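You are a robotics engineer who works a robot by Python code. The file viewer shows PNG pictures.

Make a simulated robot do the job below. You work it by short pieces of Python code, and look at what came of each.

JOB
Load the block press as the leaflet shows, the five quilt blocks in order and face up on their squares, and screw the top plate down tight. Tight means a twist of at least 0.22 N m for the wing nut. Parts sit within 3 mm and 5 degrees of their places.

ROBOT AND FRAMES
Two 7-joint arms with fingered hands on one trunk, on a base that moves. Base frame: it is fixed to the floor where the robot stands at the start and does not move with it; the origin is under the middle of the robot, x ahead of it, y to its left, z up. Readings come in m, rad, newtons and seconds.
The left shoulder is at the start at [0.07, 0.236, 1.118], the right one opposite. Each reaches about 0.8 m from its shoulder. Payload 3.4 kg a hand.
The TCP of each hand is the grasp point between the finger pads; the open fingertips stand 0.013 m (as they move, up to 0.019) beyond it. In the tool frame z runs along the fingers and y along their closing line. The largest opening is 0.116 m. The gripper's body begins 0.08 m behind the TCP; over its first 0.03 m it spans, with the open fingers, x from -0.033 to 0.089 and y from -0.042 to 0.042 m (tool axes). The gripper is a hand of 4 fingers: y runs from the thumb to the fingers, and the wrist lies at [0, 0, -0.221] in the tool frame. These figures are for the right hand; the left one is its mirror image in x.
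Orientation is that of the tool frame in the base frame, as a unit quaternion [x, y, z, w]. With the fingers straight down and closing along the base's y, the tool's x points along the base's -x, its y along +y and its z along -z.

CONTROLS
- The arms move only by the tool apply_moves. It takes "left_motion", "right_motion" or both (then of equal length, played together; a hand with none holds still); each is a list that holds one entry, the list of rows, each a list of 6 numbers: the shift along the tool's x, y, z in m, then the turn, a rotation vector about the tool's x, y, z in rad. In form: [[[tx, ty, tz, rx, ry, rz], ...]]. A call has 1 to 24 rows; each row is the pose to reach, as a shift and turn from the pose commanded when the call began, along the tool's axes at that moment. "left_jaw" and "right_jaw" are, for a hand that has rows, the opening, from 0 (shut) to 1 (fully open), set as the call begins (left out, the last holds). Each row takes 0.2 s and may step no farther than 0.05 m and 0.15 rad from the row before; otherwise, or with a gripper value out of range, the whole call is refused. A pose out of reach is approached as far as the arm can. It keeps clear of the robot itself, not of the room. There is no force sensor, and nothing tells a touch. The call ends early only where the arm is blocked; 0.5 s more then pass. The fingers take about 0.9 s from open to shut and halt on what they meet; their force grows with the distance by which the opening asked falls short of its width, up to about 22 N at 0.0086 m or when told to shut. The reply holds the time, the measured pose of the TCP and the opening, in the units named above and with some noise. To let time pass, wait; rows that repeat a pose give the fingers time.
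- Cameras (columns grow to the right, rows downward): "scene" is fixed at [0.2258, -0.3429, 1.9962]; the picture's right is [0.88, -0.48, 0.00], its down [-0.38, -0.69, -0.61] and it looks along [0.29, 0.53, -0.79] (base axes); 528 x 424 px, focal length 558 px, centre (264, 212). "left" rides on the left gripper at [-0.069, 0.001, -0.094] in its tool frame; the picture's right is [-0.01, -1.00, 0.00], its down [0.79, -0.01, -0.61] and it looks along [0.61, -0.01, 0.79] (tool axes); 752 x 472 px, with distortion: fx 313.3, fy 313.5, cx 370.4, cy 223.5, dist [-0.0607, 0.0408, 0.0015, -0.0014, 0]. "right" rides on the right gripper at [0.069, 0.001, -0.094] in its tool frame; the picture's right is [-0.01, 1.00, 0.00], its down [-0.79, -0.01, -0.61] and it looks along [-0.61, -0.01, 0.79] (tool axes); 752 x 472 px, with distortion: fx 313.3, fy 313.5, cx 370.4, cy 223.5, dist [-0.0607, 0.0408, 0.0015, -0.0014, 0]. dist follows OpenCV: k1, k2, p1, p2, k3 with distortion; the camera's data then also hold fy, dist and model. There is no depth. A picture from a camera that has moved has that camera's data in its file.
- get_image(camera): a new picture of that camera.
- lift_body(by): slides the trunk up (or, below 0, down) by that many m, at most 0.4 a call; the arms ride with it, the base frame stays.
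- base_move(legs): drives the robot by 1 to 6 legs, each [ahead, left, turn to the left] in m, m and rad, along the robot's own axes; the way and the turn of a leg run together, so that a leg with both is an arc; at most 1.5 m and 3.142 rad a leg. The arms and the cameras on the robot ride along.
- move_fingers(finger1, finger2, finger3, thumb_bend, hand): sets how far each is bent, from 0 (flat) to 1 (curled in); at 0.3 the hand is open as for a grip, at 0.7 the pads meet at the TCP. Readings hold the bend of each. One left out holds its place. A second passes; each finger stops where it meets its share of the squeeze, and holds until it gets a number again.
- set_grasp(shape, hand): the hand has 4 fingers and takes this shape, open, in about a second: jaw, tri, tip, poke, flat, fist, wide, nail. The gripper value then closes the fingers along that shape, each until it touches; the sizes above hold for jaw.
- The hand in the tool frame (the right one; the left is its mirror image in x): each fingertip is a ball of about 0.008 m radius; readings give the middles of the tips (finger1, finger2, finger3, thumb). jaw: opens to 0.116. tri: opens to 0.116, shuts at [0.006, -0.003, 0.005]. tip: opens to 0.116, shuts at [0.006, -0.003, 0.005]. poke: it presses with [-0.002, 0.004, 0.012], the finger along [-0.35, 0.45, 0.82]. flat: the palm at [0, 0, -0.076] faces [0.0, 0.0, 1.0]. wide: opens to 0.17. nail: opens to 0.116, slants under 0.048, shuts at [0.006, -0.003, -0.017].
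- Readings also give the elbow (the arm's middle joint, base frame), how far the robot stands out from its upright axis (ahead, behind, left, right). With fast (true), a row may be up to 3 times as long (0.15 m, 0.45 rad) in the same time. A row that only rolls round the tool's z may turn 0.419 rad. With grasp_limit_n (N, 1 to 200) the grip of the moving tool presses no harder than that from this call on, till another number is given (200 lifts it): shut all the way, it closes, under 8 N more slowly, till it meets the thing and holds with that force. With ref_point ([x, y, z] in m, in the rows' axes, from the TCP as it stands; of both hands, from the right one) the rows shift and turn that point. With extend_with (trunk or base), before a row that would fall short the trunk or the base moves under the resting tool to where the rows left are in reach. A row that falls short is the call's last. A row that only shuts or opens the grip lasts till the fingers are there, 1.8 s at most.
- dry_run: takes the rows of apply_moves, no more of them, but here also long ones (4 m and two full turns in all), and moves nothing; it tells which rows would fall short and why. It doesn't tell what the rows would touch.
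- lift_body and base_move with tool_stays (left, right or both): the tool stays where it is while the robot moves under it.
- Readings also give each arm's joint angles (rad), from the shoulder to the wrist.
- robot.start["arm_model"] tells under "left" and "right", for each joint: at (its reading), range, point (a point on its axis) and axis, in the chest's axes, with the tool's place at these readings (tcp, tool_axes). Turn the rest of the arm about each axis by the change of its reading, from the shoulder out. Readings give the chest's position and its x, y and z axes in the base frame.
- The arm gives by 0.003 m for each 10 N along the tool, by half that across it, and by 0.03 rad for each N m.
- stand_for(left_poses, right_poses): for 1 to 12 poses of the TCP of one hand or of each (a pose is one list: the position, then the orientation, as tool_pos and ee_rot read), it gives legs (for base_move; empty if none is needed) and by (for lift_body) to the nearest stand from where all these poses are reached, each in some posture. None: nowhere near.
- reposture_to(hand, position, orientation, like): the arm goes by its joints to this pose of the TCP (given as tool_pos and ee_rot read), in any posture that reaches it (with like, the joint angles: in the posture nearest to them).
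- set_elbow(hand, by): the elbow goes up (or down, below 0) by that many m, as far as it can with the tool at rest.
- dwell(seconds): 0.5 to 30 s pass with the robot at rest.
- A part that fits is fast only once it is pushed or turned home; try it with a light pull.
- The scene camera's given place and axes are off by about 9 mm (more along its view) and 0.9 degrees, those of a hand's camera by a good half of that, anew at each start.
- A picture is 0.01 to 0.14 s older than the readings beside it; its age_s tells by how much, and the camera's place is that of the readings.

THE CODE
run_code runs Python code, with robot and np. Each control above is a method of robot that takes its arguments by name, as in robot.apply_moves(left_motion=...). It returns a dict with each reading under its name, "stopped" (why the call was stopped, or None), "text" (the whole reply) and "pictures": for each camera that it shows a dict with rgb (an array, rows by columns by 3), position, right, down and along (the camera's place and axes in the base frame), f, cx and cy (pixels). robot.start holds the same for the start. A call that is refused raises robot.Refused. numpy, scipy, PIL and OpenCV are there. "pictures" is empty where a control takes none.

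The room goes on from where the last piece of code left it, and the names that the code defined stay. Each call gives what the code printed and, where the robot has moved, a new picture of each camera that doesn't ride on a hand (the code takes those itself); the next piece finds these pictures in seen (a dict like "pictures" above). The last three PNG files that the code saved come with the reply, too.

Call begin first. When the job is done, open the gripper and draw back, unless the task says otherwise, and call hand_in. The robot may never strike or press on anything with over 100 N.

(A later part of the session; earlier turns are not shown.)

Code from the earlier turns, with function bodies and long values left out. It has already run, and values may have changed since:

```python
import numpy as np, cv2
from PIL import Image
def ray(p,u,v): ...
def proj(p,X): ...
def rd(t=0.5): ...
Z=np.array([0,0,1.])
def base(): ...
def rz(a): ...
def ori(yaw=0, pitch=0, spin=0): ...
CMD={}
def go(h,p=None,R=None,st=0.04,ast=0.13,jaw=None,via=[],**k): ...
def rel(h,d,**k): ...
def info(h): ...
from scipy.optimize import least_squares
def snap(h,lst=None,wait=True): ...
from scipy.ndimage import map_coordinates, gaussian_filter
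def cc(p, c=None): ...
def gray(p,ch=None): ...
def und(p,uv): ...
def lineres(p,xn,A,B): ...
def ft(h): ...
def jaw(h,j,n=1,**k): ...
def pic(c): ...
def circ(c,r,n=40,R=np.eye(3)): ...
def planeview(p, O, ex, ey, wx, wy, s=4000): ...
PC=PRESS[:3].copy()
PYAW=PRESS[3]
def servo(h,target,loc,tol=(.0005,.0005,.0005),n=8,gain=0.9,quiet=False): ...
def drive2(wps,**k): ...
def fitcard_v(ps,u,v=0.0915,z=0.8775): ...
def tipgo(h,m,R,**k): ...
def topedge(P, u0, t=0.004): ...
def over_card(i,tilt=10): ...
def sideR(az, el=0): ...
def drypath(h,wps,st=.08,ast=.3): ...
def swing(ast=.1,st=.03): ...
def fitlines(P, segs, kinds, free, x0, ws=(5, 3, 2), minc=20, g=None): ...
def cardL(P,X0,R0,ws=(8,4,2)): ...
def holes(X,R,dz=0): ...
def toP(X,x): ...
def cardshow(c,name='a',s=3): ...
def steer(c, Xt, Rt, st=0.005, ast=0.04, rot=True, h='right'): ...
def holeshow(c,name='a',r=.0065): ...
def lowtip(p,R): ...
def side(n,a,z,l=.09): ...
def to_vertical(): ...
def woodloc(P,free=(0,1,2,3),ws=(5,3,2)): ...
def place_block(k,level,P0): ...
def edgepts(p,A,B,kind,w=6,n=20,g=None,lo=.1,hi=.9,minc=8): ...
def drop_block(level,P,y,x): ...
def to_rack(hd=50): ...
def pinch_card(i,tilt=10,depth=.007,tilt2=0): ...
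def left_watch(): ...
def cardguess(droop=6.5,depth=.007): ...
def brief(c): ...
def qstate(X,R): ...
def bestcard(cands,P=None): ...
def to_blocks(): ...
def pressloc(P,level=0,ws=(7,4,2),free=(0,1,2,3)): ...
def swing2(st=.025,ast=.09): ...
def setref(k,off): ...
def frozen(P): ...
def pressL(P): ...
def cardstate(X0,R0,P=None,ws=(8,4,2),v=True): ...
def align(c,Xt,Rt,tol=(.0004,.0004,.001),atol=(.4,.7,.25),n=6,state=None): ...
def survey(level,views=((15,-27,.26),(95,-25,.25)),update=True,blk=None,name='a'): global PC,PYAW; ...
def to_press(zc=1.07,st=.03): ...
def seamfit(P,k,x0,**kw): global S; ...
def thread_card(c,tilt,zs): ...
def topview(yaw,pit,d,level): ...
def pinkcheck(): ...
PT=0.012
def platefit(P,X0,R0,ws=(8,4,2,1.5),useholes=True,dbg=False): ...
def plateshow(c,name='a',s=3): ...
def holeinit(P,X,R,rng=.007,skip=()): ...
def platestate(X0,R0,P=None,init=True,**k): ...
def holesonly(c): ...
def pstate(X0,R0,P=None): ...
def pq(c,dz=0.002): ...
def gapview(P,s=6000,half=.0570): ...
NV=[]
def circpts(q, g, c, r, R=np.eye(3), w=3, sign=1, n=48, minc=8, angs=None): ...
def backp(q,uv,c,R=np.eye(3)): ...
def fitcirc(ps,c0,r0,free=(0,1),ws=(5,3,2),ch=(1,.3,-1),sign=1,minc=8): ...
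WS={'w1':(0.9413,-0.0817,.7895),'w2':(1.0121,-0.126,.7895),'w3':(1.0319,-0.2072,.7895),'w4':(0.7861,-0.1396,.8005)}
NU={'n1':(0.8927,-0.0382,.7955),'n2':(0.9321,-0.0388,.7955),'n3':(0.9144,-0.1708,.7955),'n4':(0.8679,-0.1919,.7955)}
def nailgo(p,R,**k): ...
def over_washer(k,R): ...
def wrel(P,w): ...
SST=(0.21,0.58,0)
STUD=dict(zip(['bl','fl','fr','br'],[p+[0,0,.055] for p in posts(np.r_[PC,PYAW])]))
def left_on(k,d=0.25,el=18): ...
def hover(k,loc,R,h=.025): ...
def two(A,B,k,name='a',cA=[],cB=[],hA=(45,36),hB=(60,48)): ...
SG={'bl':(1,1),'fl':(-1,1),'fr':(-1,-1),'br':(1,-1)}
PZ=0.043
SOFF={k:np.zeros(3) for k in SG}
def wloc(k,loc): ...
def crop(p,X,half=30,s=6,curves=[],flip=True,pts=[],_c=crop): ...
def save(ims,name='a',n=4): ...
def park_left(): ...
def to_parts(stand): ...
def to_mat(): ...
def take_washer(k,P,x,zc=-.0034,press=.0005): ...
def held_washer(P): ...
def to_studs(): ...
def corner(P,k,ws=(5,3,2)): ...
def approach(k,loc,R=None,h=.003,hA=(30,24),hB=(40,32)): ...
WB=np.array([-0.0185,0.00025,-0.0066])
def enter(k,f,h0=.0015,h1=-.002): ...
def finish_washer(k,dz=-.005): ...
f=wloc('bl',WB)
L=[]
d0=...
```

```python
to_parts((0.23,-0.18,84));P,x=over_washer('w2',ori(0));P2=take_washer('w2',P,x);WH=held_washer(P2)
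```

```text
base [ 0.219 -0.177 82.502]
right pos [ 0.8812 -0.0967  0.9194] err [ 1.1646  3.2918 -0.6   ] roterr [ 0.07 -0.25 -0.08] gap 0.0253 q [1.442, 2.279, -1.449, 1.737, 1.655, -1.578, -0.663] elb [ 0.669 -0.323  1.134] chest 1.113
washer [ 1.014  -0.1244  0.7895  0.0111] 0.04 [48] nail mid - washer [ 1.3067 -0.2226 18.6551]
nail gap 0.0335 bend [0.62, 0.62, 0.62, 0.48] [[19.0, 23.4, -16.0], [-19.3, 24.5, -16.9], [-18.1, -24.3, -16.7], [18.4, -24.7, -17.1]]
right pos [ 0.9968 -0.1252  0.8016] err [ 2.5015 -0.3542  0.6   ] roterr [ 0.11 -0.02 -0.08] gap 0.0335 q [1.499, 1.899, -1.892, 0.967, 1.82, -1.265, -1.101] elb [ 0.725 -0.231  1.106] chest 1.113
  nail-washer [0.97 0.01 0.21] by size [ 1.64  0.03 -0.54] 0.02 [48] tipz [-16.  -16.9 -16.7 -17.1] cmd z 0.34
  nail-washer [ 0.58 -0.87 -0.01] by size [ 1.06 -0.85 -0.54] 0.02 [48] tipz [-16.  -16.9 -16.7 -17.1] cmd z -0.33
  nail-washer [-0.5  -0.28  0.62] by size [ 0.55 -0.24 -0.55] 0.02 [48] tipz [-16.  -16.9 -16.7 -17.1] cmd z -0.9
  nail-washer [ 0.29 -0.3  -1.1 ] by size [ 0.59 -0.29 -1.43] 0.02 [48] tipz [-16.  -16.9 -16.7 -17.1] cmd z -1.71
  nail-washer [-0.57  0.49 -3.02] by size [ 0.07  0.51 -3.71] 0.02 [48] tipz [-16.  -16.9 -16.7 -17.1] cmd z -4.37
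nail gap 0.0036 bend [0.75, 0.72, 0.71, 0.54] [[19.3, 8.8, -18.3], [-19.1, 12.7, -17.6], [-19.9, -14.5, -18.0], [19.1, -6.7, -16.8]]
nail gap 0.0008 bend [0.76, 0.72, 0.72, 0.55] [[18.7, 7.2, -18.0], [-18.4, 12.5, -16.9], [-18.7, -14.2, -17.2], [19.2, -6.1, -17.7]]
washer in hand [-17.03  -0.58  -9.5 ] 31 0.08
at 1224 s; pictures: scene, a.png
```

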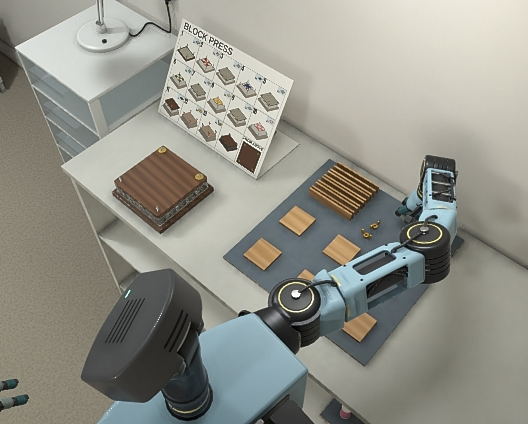

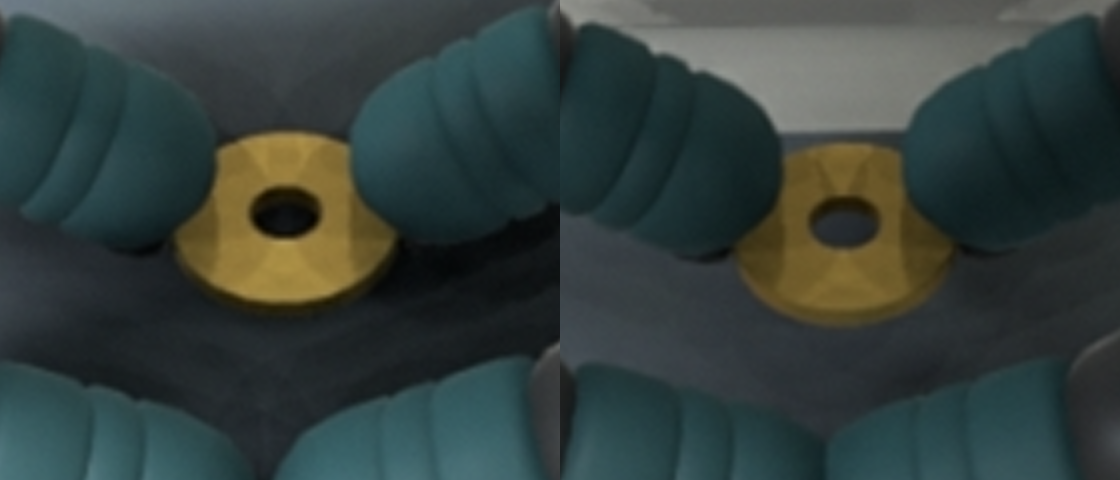

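```python
to_studs();WB=np.array([-0.0190,-0.0006,-0.0066]);f,A,B,d=approach('fl',WB)
```

```text
base [0.189 0.579 2.345]
nail gap 0.0007 bend [0.76, 0.72, 0.72, 0.55] [[18.7, 7.2, -18.0], [-18.9, 12.4, -15.9], [-19.2, -12.5, -17.6], [19.2, -6.1, -17.7]]
left pos [0.5743 0.6765 0.8965] err [ 1.6632  0.2398 -0.4328] roterr [-0.04  0.31 -0.24] gap 0.1693 q [1.227, 1.04, -1.326, 2.147, 1.728, -1.11, -2.18] elb [0.393 1.048 1.072] chest 1.119
servo 3 [3.39 0.5  1.12]
d [-3.39 -0.5   1.88] (0.43, [18, 41], array([-0.14, -0.18, -0.  ]))
at 1253 s; pictures: scene, a.png
```

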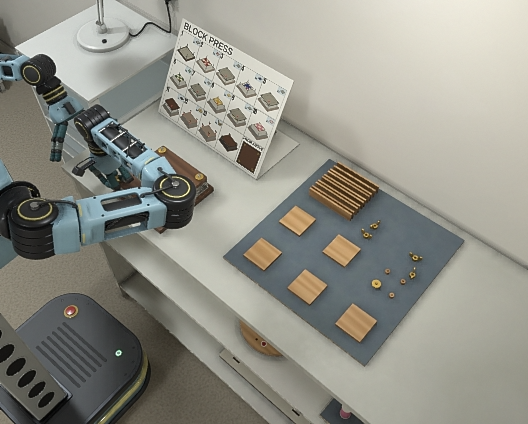

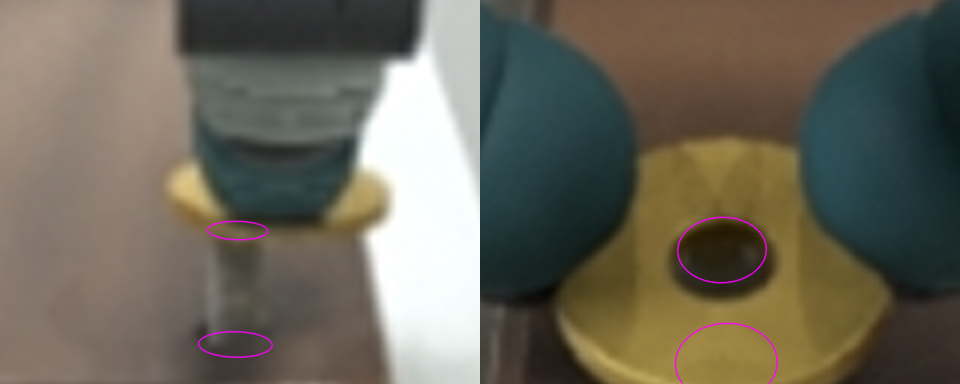

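```python
LREF={}
def lfrozen(A):
    q=dict(A)
    for k in('position','right','down','along'): q[k]=LREF['A'][k]
    return q
def wash_u(A,c0,ws=(8,4,2)):
    q=cc(lfrozen(A));g=gray(A,(-.4,1.4,-1));c=np.array(c0,float)
    for w in ws:
        out=[]
        for sgn in(1,-1):
            uv=proj(q,c+[sgn*.011,0,0])[0];dr=proj(q,c+[sgn*.012,0,0])[0]-uv;dr/=np.linalg.norm(dr);s=np.arange(-w-1,w+1.01,.25);best=None
            for dy in np.arange(-2,2.1,.5):
                pr=gaussian_filter(map_coordinates(g,[uv[1]+dy+s*dr[1],uv[0]+s*dr[0]],order=1),2);f=np.roll(pr,4)-np.roll(pr,-4);f[:5]=0;f[-5:]=0;i=int(np.argmax(f))
                if best is None or f[i]+3*s[i]>best[0]: best=(f[i]+3*s[i],uv+[0,dy]+s[i]*dr,f[i])
            o,d_=ray(q,*best[1]);out.append((o+d_*(c[1]-o[1])/d_[1])[0])
        c[0]=np.mean(out)
    return c[0],out[0]-out[1]
def sideonly(P,k):
    su,sv=SG[k];x=np.r_[PC,PYAW];q=cc(P);rgb=cv2.GaussianBlur(P['rgb'],(5,5),0).astype(float);g=gray(P,(0,.4,.6));sm=rgb.sum(2)+20
    bad=((rgb[...,1]-rgb[...,0])/sm>.035)&((rgb[...,2]-rgb[...,0])/sm>.035)|(((rgb[...,1]-rgb[...,2])/sm>.15)&((rgb[...,0]-rgb[...,1])/sm<.1));bad=cv2.dilate(bad.astype(np.uint8),np.ones((9,9)))
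    Rr=rz(PYAW);A_=np.array([.083,sv*.09,PZ]);B_=np.array([-.083,sv*.09,PZ]);dv=0
    for w in(5,3,2):
        uv=edgepts(q,PC+Rr@(A_+[0,dv,0]),PC+Rr@(B_+[0,dv,0]),'edge',w=w,g=g,n=80,lo=0,hi=1,minc=7)
        uv=uv[bad[np.clip(uv[:,1].round().astype(int),0,471),np.clip(uv[:,0].round().astype(int),0,751)]==0]
        vv=((backp(q,uv,PC+[0,0,PZ])-PC)@Rr)[:,1]-sv*.09;dv=np.median(vv)
    return dv,len(uv),round(float(np.median(np.abs(vv-dv)))*1000,2)
SU={}
def wloc2(k,loc):
    def f(P):
        tp,tR=P['tool'];c=tp+tR@loc;dv,n,e=sideonly(P,k);f.A=pic('left');u,wd=wash_u(f.A,c+[0,0,.0012]);f.info=(round(dv*1000,2),n,e,round(wd*1000,1))
        return np.array([u-SU[k],c[1]-(STUD[k][1]+dv+SOFF[k][1]),c[2]-STUD[k][2]])
    return f
LREF['A']=A;SU['fl']=STUD['fl'][0]-.00015;f=wloc2('fl',WB);print(f(B)*1000,f.info)
B,d=servo('right',(0,0,.003),f,tol=(.0005,.0005,.0008),n=5,gain=.75);print(d*1000,f.info);two(lfrozen(f.A),B,'fl',hA=(30,24),hB=(40,42))
```

```text
[-3.8352 -2.1743  1.8818] (np.float64(1.5), 56, 0.25, np.float64(21.2))
servo 4 [ 0.36  0.06 -0.82]
[-0.3611 -0.0553  3.8167] (np.float64(2.22), 36, 0.15, np.float64(21.4))
at 1257 s; pictures: scene, a.png
```

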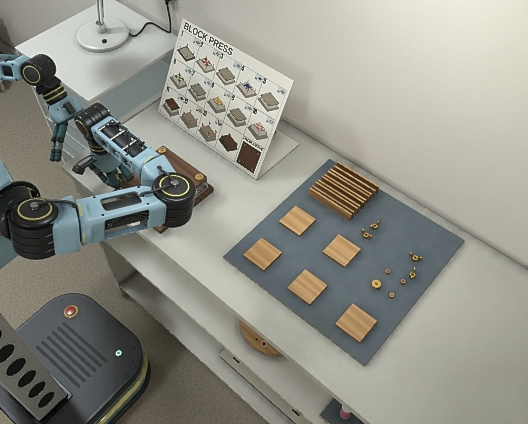

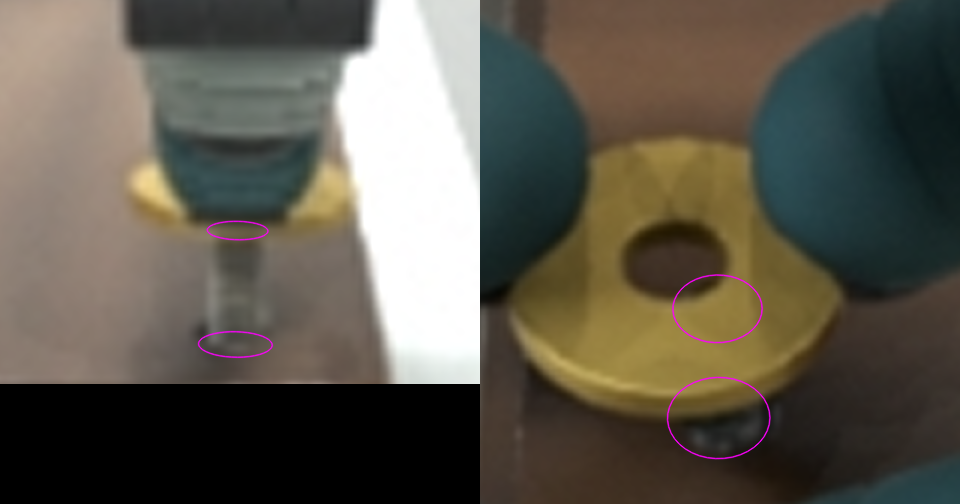

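```python
def stud_v(P,k,z=PZ+.001):
    wx=(-.009,.009);wy=(-.005,.003);im=planeview(P,np.r_[STUD[k][:2],PC[2]+z],(0,1,0),(1,0,0),wx,wy,10000).astype(float)
    sm=im.sum(2)+10;grey=(im[...,2]-im[...,0])/sm;yel=(im[...,1]-im[...,2])/sm>.09;yel=cv2.dilate(yel.astype(np.uint8),np.ones((9,9)))>0
    bg=np.median(grey[~yel]);wgt=np.clip((grey-bg-.025)/.04,0,1)*(~yel);col=wgt.sum(0)
    if col.sum()<150: return np.nan,col.sum()
    return wx[0]+(col@np.arange(len(col)))/col.sum()/1e4,col.sum()
def wloc3(k,loc):
    def f(P):
        tp,tR=P['tool'];c=tp+tR@loc;dv,n=stud_v(P,k);f.A=pic('left');u,wd=wash_u(f.A,c+[0,0,.0012]);f.info=(round(dv*1000,2),int(n),round(wd*1000,1))
        if np.isfinite(dv): f.dv=dv
        return np.array([u-SU[k],c[1]-(STUD[k][1]+f.dv),c[2]-STUD[k][2]])
    f.dv=0;return f
f=wloc3('fl',WB);print(f(B)*1000,f.info)
B,d=servo('right',(0,0,.003),f,tol=(.00045,.00045,.001),n=6,gain=.7);print(d*1000,f.info);two(lfrozen(f.A),B,'fl',hA=(30,24),hB=(40,42))
```

```text
[-0.3406  4.2872  3.8167] (np.float64(-1.52), 1109, np.float64(21.6))
servo 4 [ 0.24 -0.35 -0.28]
[-0.2359  0.3452  3.2755] (np.float64(1.01), 1436, np.float64(21.2))
at 1262 s; pictures: scene, a.png
```

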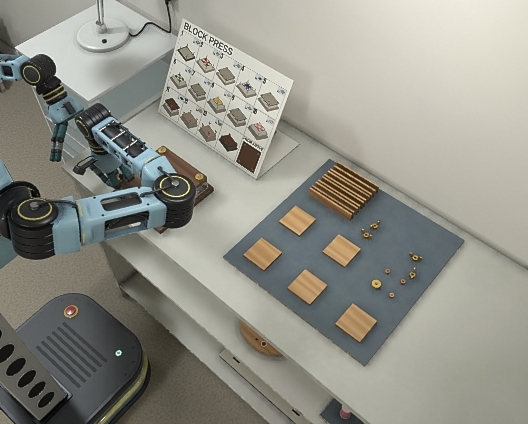

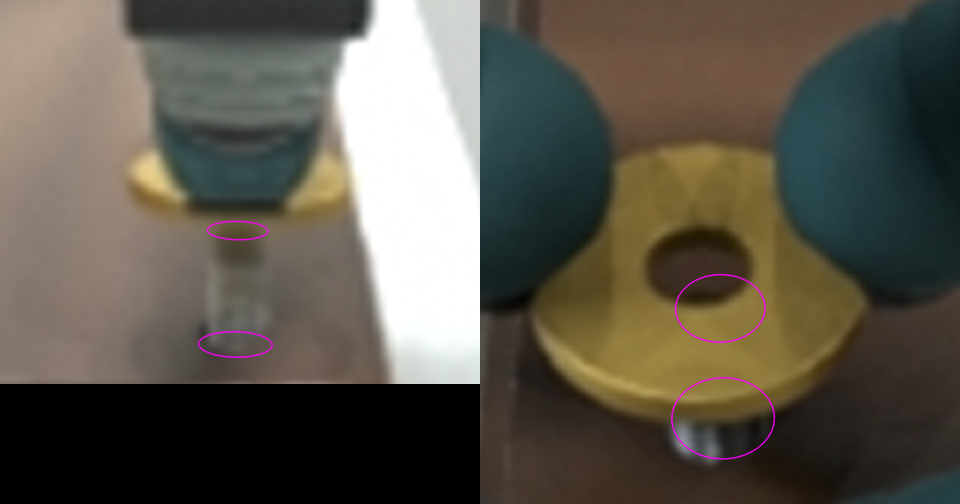

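```python
def step(k,d,f=None):
    rel('right',np.array(d)/1000,check=False,st=.002);B=snap('right');dd=f(B);print(dd*1000,f.info);two(lfrozen(f.A),B,k,hA=(30,24),hB=(40,32));return B
B=step('fl',(0.2,-1.0,-3.0),f)
```

```text
[ 0.1449 -1.6232  0.9002] (np.float64(0.83), 674, np.float64(21.8))
at 1263 s; pictures: scene, a.png
```

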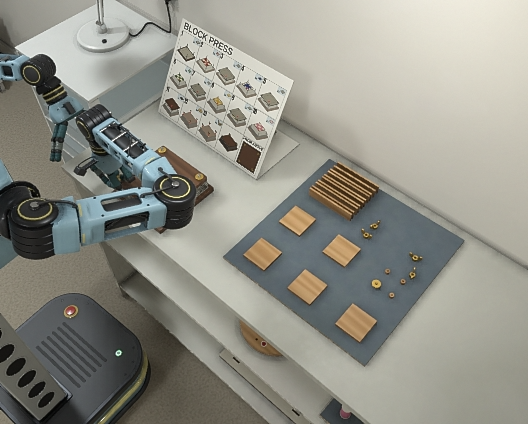

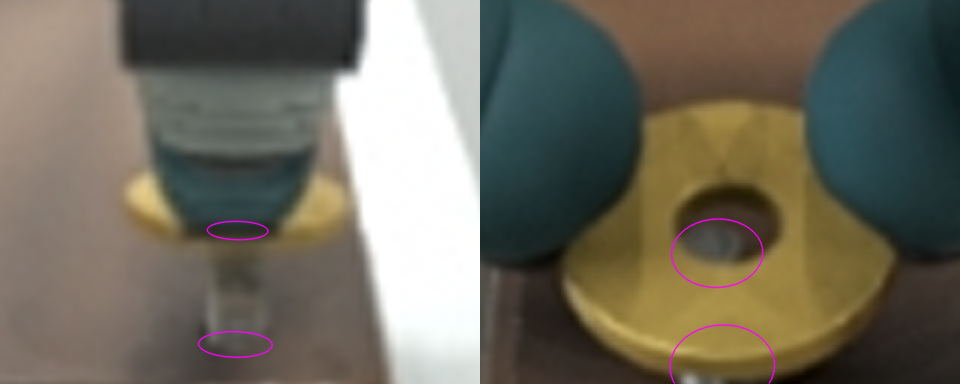

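```python
B=step('fl',(-0.1,0.8,-1.5),f)
```

```text
[ 0.3432 -0.8626 -1.2235] (nan, 44, np.float64(21.8))
at 1264 s; pictures: scene, a.png
```

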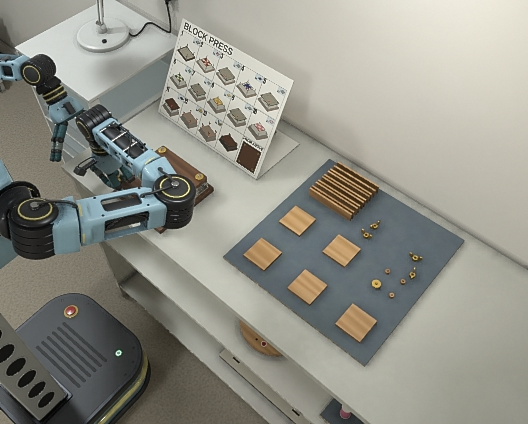

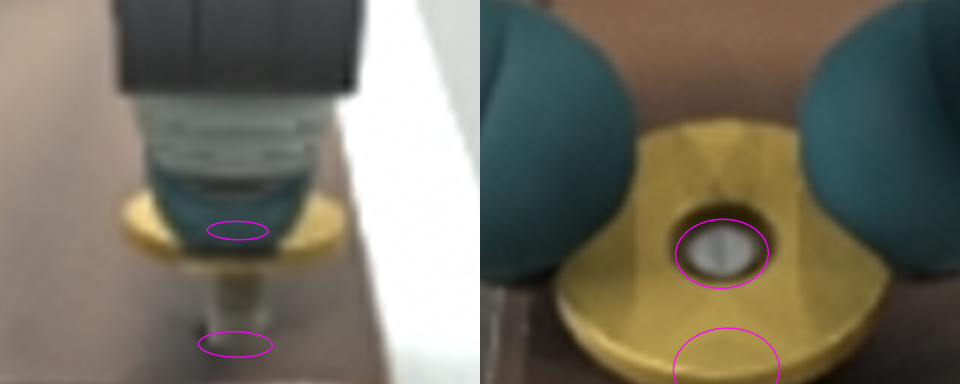

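```python
finish_washer('fl',-.0055);Image.open('a.png').save('b.png')
to_parts((0.20,-0.10,60));NA=np.array([0.019,0,-0.0065]);WS['w4']=np.array([0.7863,-0.141,0.7997])
P,x=over_washer('w4',ori(90));d,d2=wrel(P,WS['w4']);save([crop(P,(376,200),(170,140),2.4,[circ(x[:3],.0111)])])
```

```text
base [ 0.207 -0.098 60.099]
right pos [ 0.8831 -0.1029  0.9175] err [ 3.0509 -2.9285 -2.5   ] roterr [-0.09  0.13  0.15] gap 0.0248 q [1.21, 1.806, -1.232, 1.634, 1.651, -1.553, -0.682] elb [ 0.668 -0.321  1.143] chest 1.122
washer [ 0.7863 -0.1394  0.7997  0.0111] 0.04 [48] nail mid - washer [ 0.4423 -0.8039 18.9192]
nail gap 0.0337 bend [0.62, 0.62, 0.62, 0.48] [[19.5, 24.2, -16.0], [-19.4, 24.0, -16.9], [-18.9, -24.2, -17.7], [19.8, -25.5, -16.9]]
right pos [ 0.787  -0.1216  0.812 ] err [0.6728 0.4065 0.8   ] roterr [-0.48  0.08  0.11] gap 0.0337 q [1.182, 1.991, -1.593, 2.037, 1.539, -1.169, -2.042] elb [ 0.636 -0.356  1.158] chest 1.123
  nail-washer [ 0.44 -0.8  18.92] by size [ 0.44 -0.71 18.67] 0.03 [48] tipz [-16.  -16.9 -17.7 -16.9] cmd z 18.16
at 1293 s; pictures: scene, b.png, a.png
```

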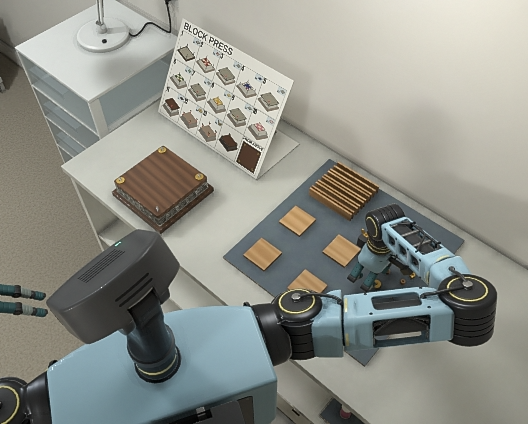

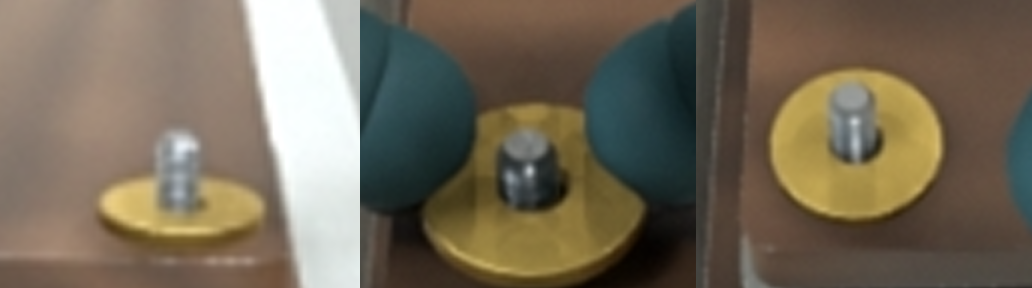

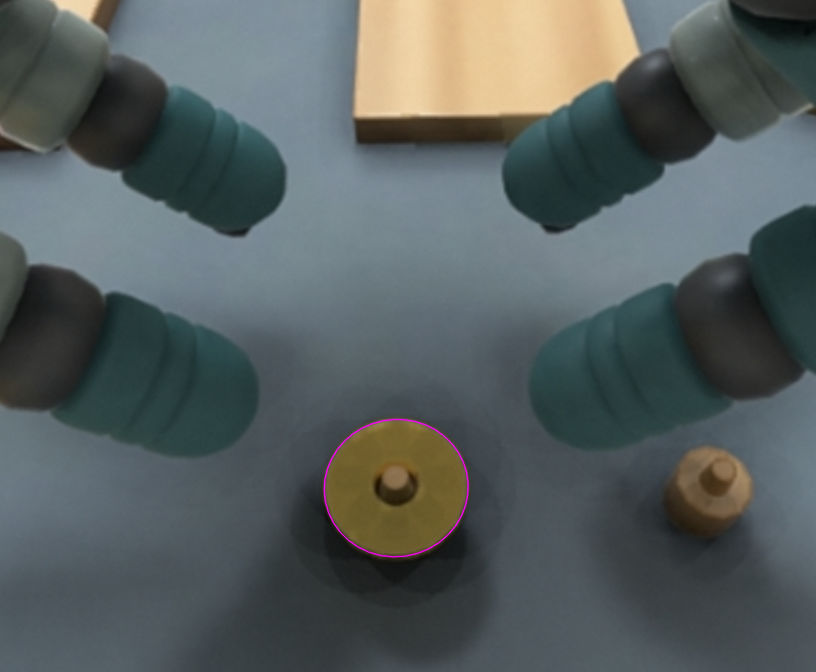

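```python
import inspect
P2=take_washer('w4',P,x,zc=-.0034,press=0)
loc=held_washer(P2)
```

```text
nail-washer [ 0.48 -0.94  1.26] by size [ 0.46 -0.7   0.78] 0.07 [48] tipz [-16.  -16.9 -17.7 -16.9] cmd z 0.24
  nail-washer [ 0.43  0.3  -0.29] by size [ 0.44  0.33 -0.43] 0.06 [48] tipz [-16.  -16.9 -17.7 -16.9] cmd z -1.37
  nail-washer [-0.22 -0.66 -3.46] by size [-0.23 -0.5  -3.8 ] 0.05 [47] tipz [-16.  -16.9 -17.7 -16.9] cmd z -4.43
nail gap 0.0066 bend [0.71, 0.76, 0.76, 0.48] [[19.6, 13.9, -16.8], [-19.5, 6.6, -19.2], [-18.8, -5.8, -20.1], [19.8, -12.6, -16.8]]
nail gap 0.0061 bend [0.71, 0.76, 0.76, 0.48] [[18.7, 14.0, -16.5], [-19.5, 6.6, -19.2], [-18.8, -5.8, -20.1], [19.8, -12.6, -16.8]]
washer in hand [18.84  0.69 -9.5 ] 39 0.11
at 1300 s; pictures: scene, a.png
```

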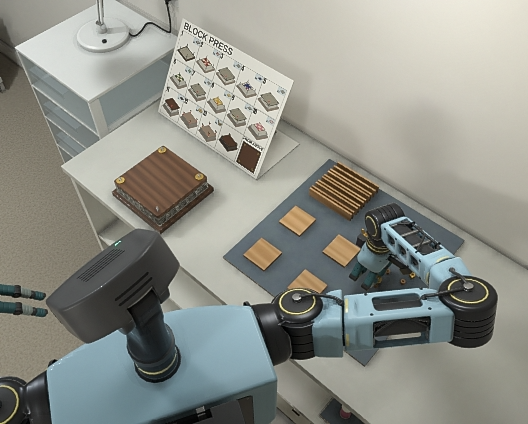

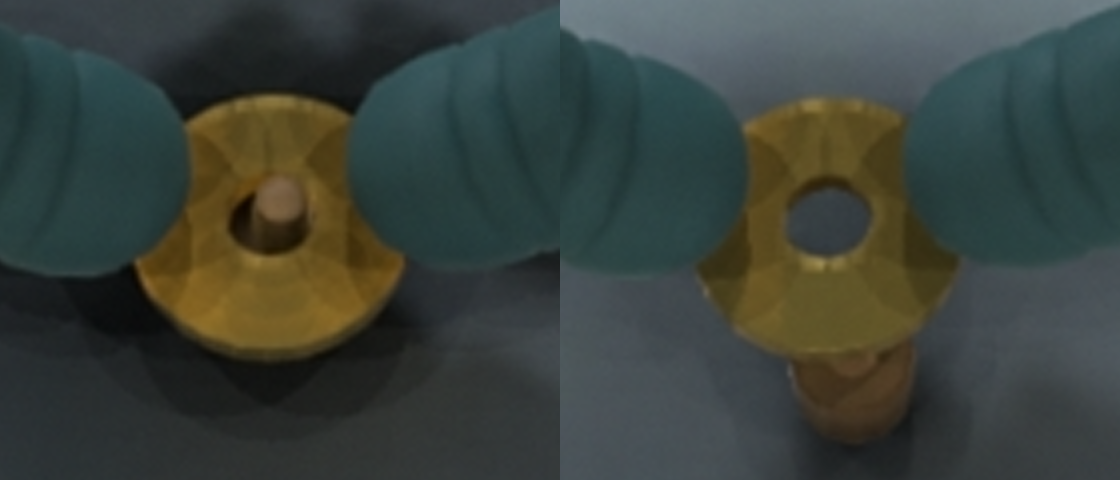

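```python
to_studs()
P=snap('right');loc=held_washer(P)
WB=np.array([0.0188,loc[1],-0.0071])
f,A,B,d=approach('fr',WB)
```

```text
base [ 0.234  0.567 -2.296]
nail gap 0.0059 bend [0.71, 0.76, 0.76, 0.48] [[18.7, 14.0, -16.5], [-19.5, 6.6, -19.2], [-18.8, -5.8, -20.1], [19.8, -12.6, -16.8]]
washer in hand [18.72 -0.13 -9.5 ] 29 0.11
left hand would fall short: row 3, 4, 5, 6, 7, 8, 9, 10, 11, 12 (row 3: joint 4 at its end (1 is at the shoulder); short by 0.008 m and 0.035 rad; another posture of the arm reaches the last pose; with extend_with the robot looks for a place from which the rows are in reach)
left fingertips at the last pose, as now bent (base frame): [[0.262, 0.68, 0.898], [0.273, 0.65, 0.919], [0.449, 0.714, 0.92], [0.439, 0.744, 0.899]]
Traceback (most recent call last):
  File "code127", line 24, in approach
    hover(k,loc,R,.02);left_on(k);f=wloc(k,loc);B=snap('right')
                       ~~~~~~~^^^
  File "code118", line 7, in left_on
    go('left',p,R,via=via);info('left')
    ~~^^^^^^^^^^^^^^^^^^^^
  File "code6", line 42, in go
    return play(h,ps,jaw,**k)
  File "code11", line 8, in play
    if 'every row is in reach' not in t: print(t); raise RuntimeError('dry run refuses')
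                                                   ^^^^^^^^^^^^^^^^^^^^^^^^^^^^^^^^^^^^^
RuntimeError: dry run refuses
at 1318 s; pictures: scene
```

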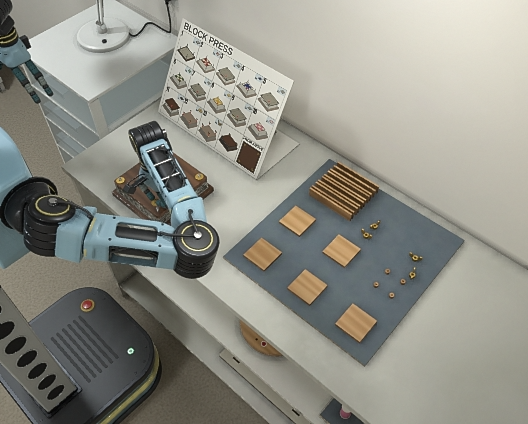

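```python
info('left');info('right');print(base())
```

```text
left pos [0.5449 0.8418 1.0295] err [ 1.119  -0.7265  0.6   ] roterr [0.02 0.11 0.  ] gap 0.1693 q [1.625, 1.484, -1.112, 2.386, 1.963, -1.911, -0.607] elb [0.372 1.066 1.143] chest 1.124
right pos [0.5886 0.3971 0.868 ] err [-0.4591 -1.3294 -0.1   ] roterr [ 0.11 -0.02 -0.1 ] gap 0.0059 q [1.164, 0.913, -1.271, 2.238, 1.358, -1.696, -0.328] elb [0.46  0.123 1.058] chest 1.124
[ 0.2343  0.5672 -2.2956]
at 1318 s; pictures: none, as the robot has not moved
```

```python
rel('right',(0,0,.05),st=.02)
drive2([(0.20,0.575,0)])
f,A,B,d=approach('fr',WB)
```

```text
base [ 0.198  0.577 -0.29 ]
left pos [0.572  0.526  0.8979] err [ 0.8107 -0.2532  0.9672] roterr [ 0.14  0.05 -0.16] gap 0.1693 q [1.222, 0.614, -1.381, 2.075, 1.407, -1.101, -1.74] elb [0.497 0.949 1.051] chest 1.129
servo 3 [ 0.74 -2.94  0.32]
d [-0.74  2.94  2.68] (0.21, [33, 22], array([-0.16, -2.81, -0.  ]))
at 1332 s; pictures: scene, a.png
```

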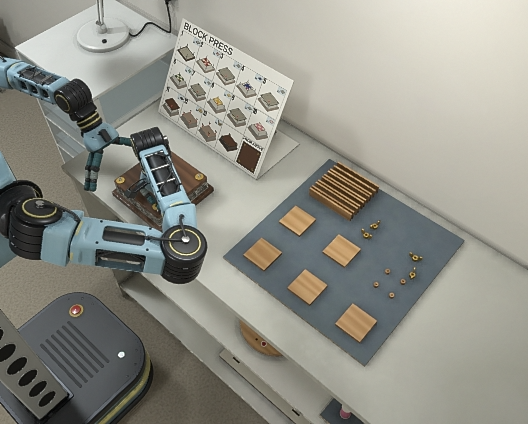

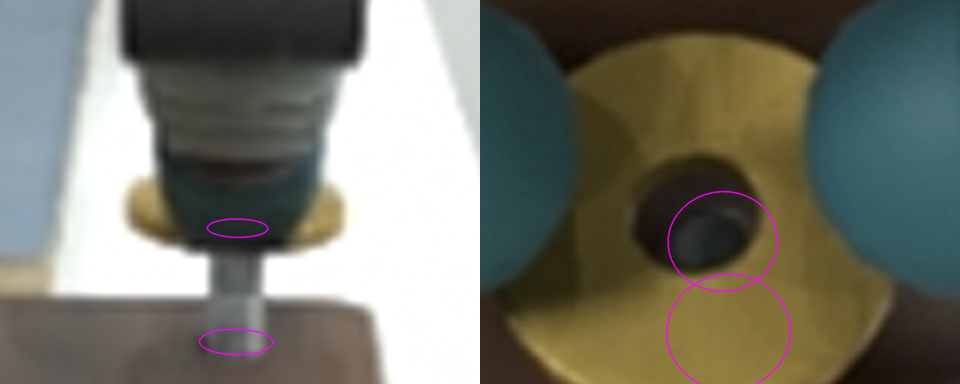

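```python
LREF['A']=A; SU['fr']=STUD['fr'][0]; f=wloc3('fr',WB)
B=step('fr',(0,-.5,-2),f)
```

```text
[ 0.2698 -0.131   1.2209] (nan, 0, np.float64(21.7))
at 1334 s; pictures: scene, a.png
```

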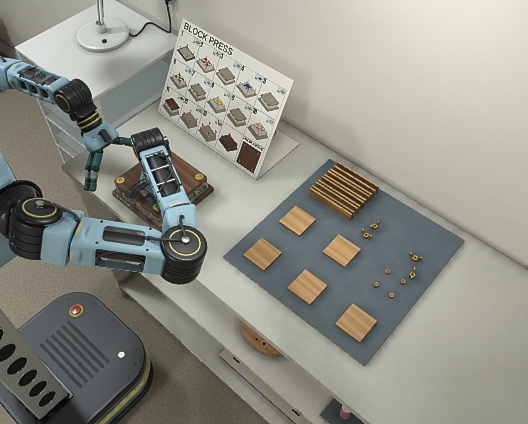

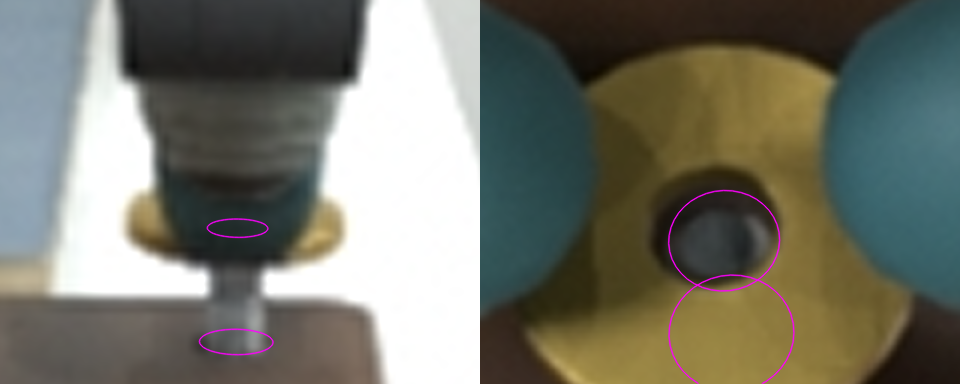

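```python
B=step('fr',(-.1,0,-2.5),f)
```

```text
[-0.0676 -0.0791 -0.9801] (nan, 12, np.float64(21.6))
at 1335 s; pictures: scene, a.png
```

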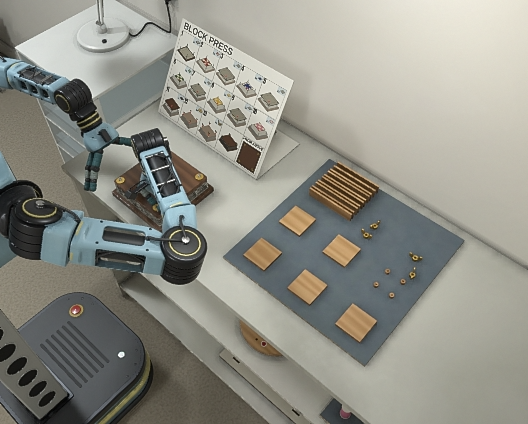

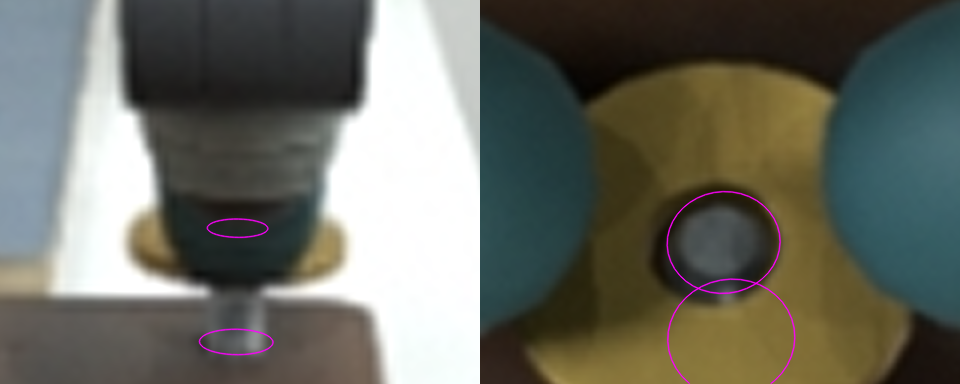

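```python
finish_washer('fr',-.005)
```

```text
at 1340 s; pictures: scene, a.png
```

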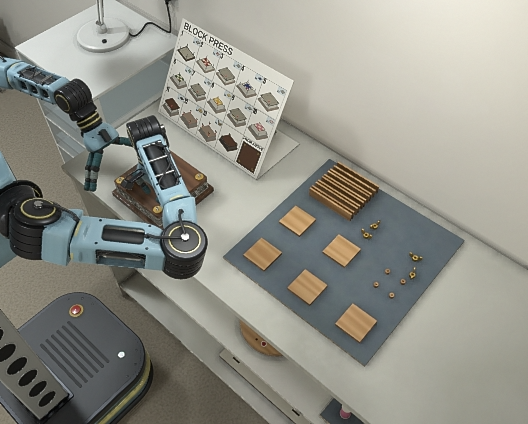

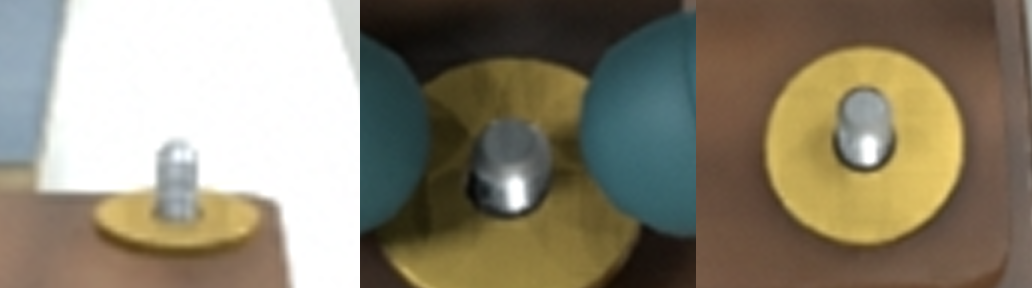

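```python
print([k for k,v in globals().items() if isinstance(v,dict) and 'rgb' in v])
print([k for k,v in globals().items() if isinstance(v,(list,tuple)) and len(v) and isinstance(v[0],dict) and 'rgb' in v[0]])
print(NU)
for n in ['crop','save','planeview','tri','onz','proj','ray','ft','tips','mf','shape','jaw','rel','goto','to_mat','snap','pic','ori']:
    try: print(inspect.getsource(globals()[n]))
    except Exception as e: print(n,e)
ims=[]
for P in NV:
    print(P['position'],P['along'])
    for k in NU:
        X=np.array(NU[k])[:3]
        uv=proj(cc(P),X)[0]
        if 30<uv[0]<720 and 30<uv[1]<440: ims.append(crop(P,X+[0,0,.003],(40,40),4))
print(len(ims));save(ims[:20],'a',5)
```

```text
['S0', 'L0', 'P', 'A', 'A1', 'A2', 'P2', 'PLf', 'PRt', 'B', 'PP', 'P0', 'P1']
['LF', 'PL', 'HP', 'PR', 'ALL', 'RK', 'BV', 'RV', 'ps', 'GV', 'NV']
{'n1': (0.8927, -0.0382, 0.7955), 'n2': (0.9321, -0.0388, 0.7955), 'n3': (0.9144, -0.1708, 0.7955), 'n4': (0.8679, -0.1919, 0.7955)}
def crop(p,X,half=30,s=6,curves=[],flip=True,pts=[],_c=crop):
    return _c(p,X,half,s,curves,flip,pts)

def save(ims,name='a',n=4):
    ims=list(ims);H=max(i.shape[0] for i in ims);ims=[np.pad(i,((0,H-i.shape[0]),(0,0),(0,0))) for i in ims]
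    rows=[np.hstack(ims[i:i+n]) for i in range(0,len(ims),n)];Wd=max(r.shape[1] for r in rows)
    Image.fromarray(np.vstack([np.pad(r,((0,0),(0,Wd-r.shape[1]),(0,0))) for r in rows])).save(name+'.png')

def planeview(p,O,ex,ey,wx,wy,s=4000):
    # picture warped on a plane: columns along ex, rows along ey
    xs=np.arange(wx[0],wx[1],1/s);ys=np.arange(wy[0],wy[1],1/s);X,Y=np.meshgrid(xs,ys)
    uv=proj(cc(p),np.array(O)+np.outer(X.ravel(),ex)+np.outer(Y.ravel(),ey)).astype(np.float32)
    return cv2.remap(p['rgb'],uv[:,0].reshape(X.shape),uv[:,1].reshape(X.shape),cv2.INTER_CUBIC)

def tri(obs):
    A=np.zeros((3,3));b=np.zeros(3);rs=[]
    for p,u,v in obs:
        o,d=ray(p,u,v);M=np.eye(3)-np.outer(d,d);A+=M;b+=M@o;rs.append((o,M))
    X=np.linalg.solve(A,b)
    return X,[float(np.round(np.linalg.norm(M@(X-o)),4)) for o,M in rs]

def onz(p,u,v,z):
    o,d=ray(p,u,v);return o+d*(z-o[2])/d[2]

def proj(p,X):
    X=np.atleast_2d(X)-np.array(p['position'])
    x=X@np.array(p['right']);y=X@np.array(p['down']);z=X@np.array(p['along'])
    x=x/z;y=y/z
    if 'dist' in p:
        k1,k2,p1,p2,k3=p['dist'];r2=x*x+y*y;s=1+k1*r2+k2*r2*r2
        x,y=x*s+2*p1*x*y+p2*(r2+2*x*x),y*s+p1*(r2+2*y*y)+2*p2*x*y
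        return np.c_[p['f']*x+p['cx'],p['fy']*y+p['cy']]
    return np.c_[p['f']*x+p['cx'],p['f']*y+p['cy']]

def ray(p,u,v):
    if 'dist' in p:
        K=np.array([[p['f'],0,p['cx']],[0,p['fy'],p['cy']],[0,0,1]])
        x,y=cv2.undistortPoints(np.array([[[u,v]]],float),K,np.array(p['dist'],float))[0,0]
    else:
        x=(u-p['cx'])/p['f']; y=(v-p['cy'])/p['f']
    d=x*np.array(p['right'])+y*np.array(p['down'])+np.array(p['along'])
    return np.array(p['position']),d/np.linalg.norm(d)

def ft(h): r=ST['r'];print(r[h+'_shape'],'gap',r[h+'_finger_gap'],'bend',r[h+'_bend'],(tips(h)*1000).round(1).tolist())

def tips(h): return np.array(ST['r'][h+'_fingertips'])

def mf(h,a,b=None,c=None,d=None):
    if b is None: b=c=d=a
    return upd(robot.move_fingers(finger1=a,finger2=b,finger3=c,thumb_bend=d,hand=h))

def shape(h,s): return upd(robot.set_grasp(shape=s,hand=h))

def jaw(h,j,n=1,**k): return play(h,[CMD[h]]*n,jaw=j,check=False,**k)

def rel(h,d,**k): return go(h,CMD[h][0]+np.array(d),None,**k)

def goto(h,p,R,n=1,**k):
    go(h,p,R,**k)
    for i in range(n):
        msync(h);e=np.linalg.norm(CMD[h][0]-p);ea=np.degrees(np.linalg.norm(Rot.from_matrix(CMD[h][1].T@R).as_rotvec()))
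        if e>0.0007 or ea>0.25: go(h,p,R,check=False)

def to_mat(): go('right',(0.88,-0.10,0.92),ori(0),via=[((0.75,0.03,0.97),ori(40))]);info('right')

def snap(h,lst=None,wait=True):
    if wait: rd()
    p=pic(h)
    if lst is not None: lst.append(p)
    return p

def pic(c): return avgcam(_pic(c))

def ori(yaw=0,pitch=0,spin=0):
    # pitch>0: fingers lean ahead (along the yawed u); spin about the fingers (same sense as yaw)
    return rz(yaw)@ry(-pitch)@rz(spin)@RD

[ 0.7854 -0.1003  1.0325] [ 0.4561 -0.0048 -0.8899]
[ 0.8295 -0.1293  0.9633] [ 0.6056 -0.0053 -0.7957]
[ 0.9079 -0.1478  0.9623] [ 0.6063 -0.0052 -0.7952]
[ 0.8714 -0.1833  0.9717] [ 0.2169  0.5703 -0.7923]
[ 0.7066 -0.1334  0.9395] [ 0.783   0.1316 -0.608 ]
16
at 1340 s; pictures: a.png
```

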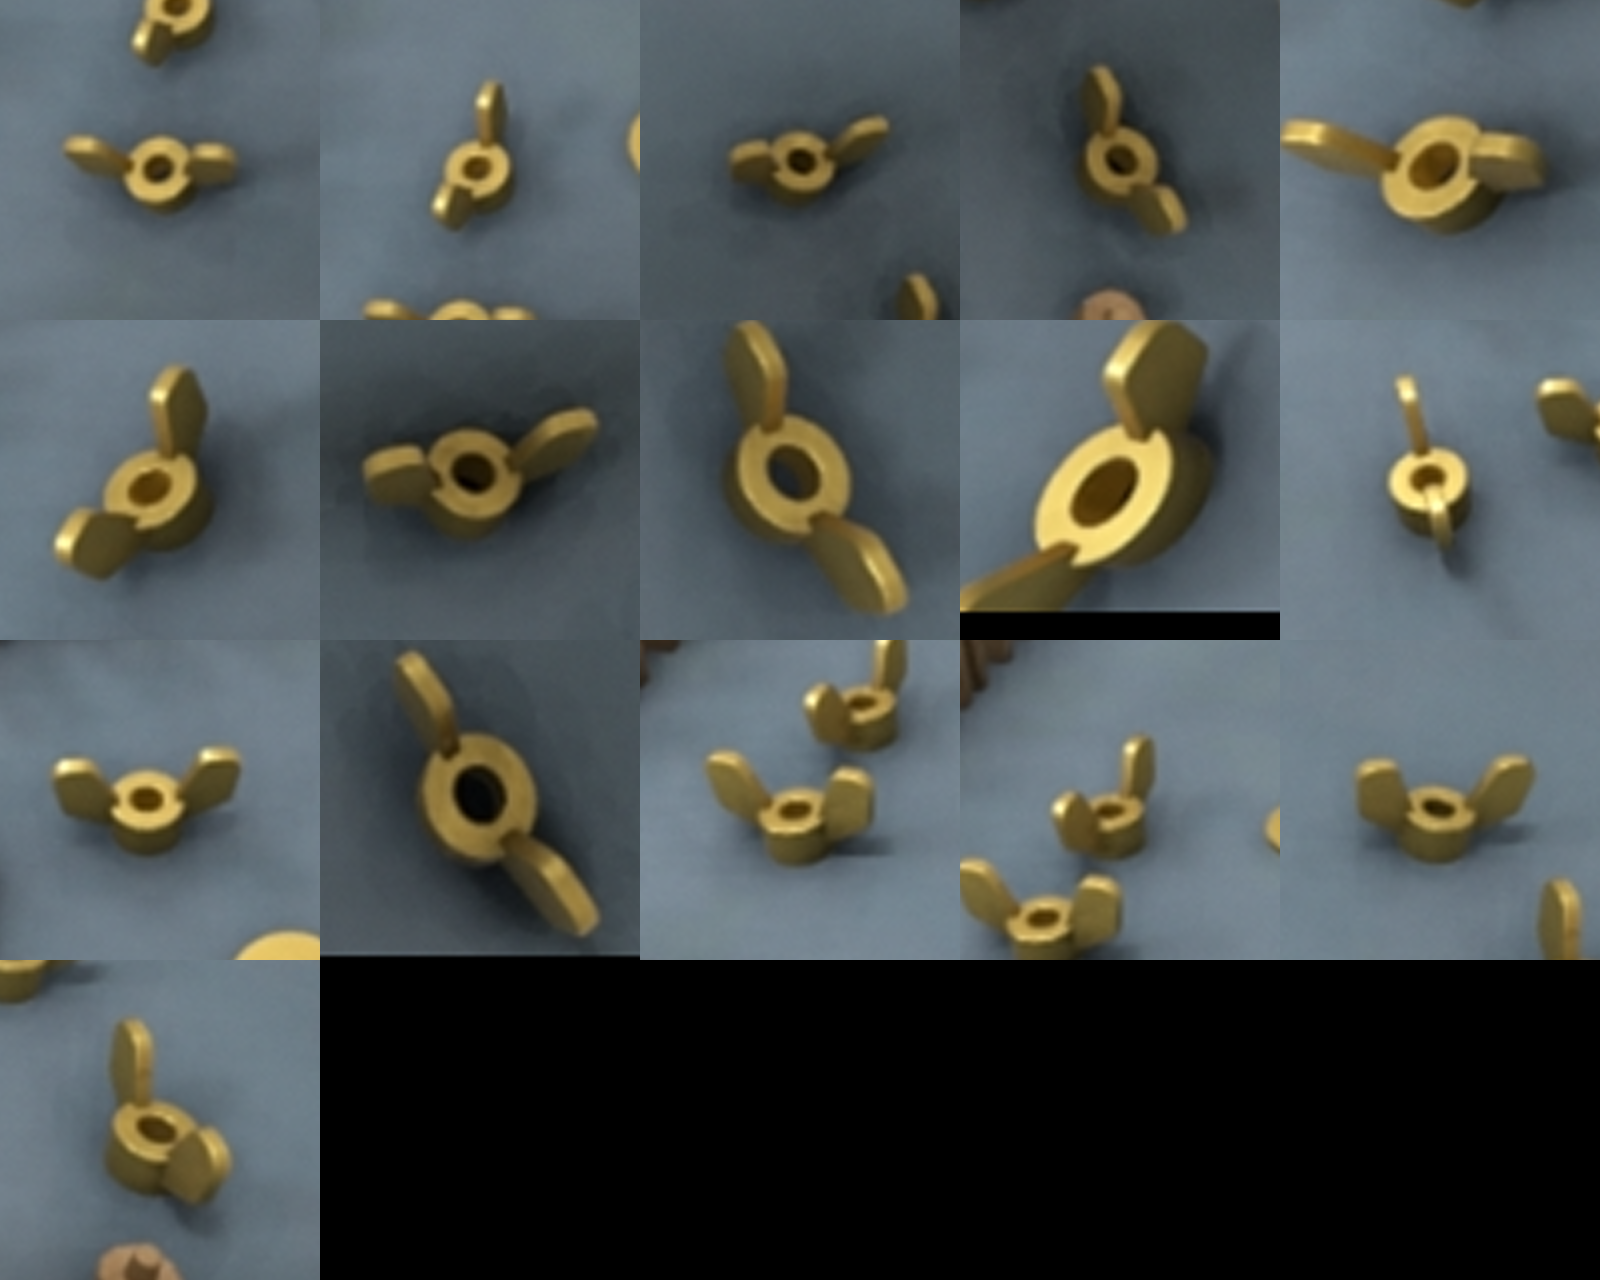

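```python
def topv(P,X,z,h=.024,s=10000):
    return planeview(P,(X[0],X[1],z),(0,-1,0),(-1,0,0),(-h,h),(-h,h),s)
ims=[]
for k,idx in (('n3',(0,1,3,4)),('n2',(0,1,3,4))):
    for i in idx: ims.append(topv(NV[i],NU[k],.7955,h=.03,s=7000))
save(ims,'a',4)
```

```text
at 1340 s; pictures: a.png
```

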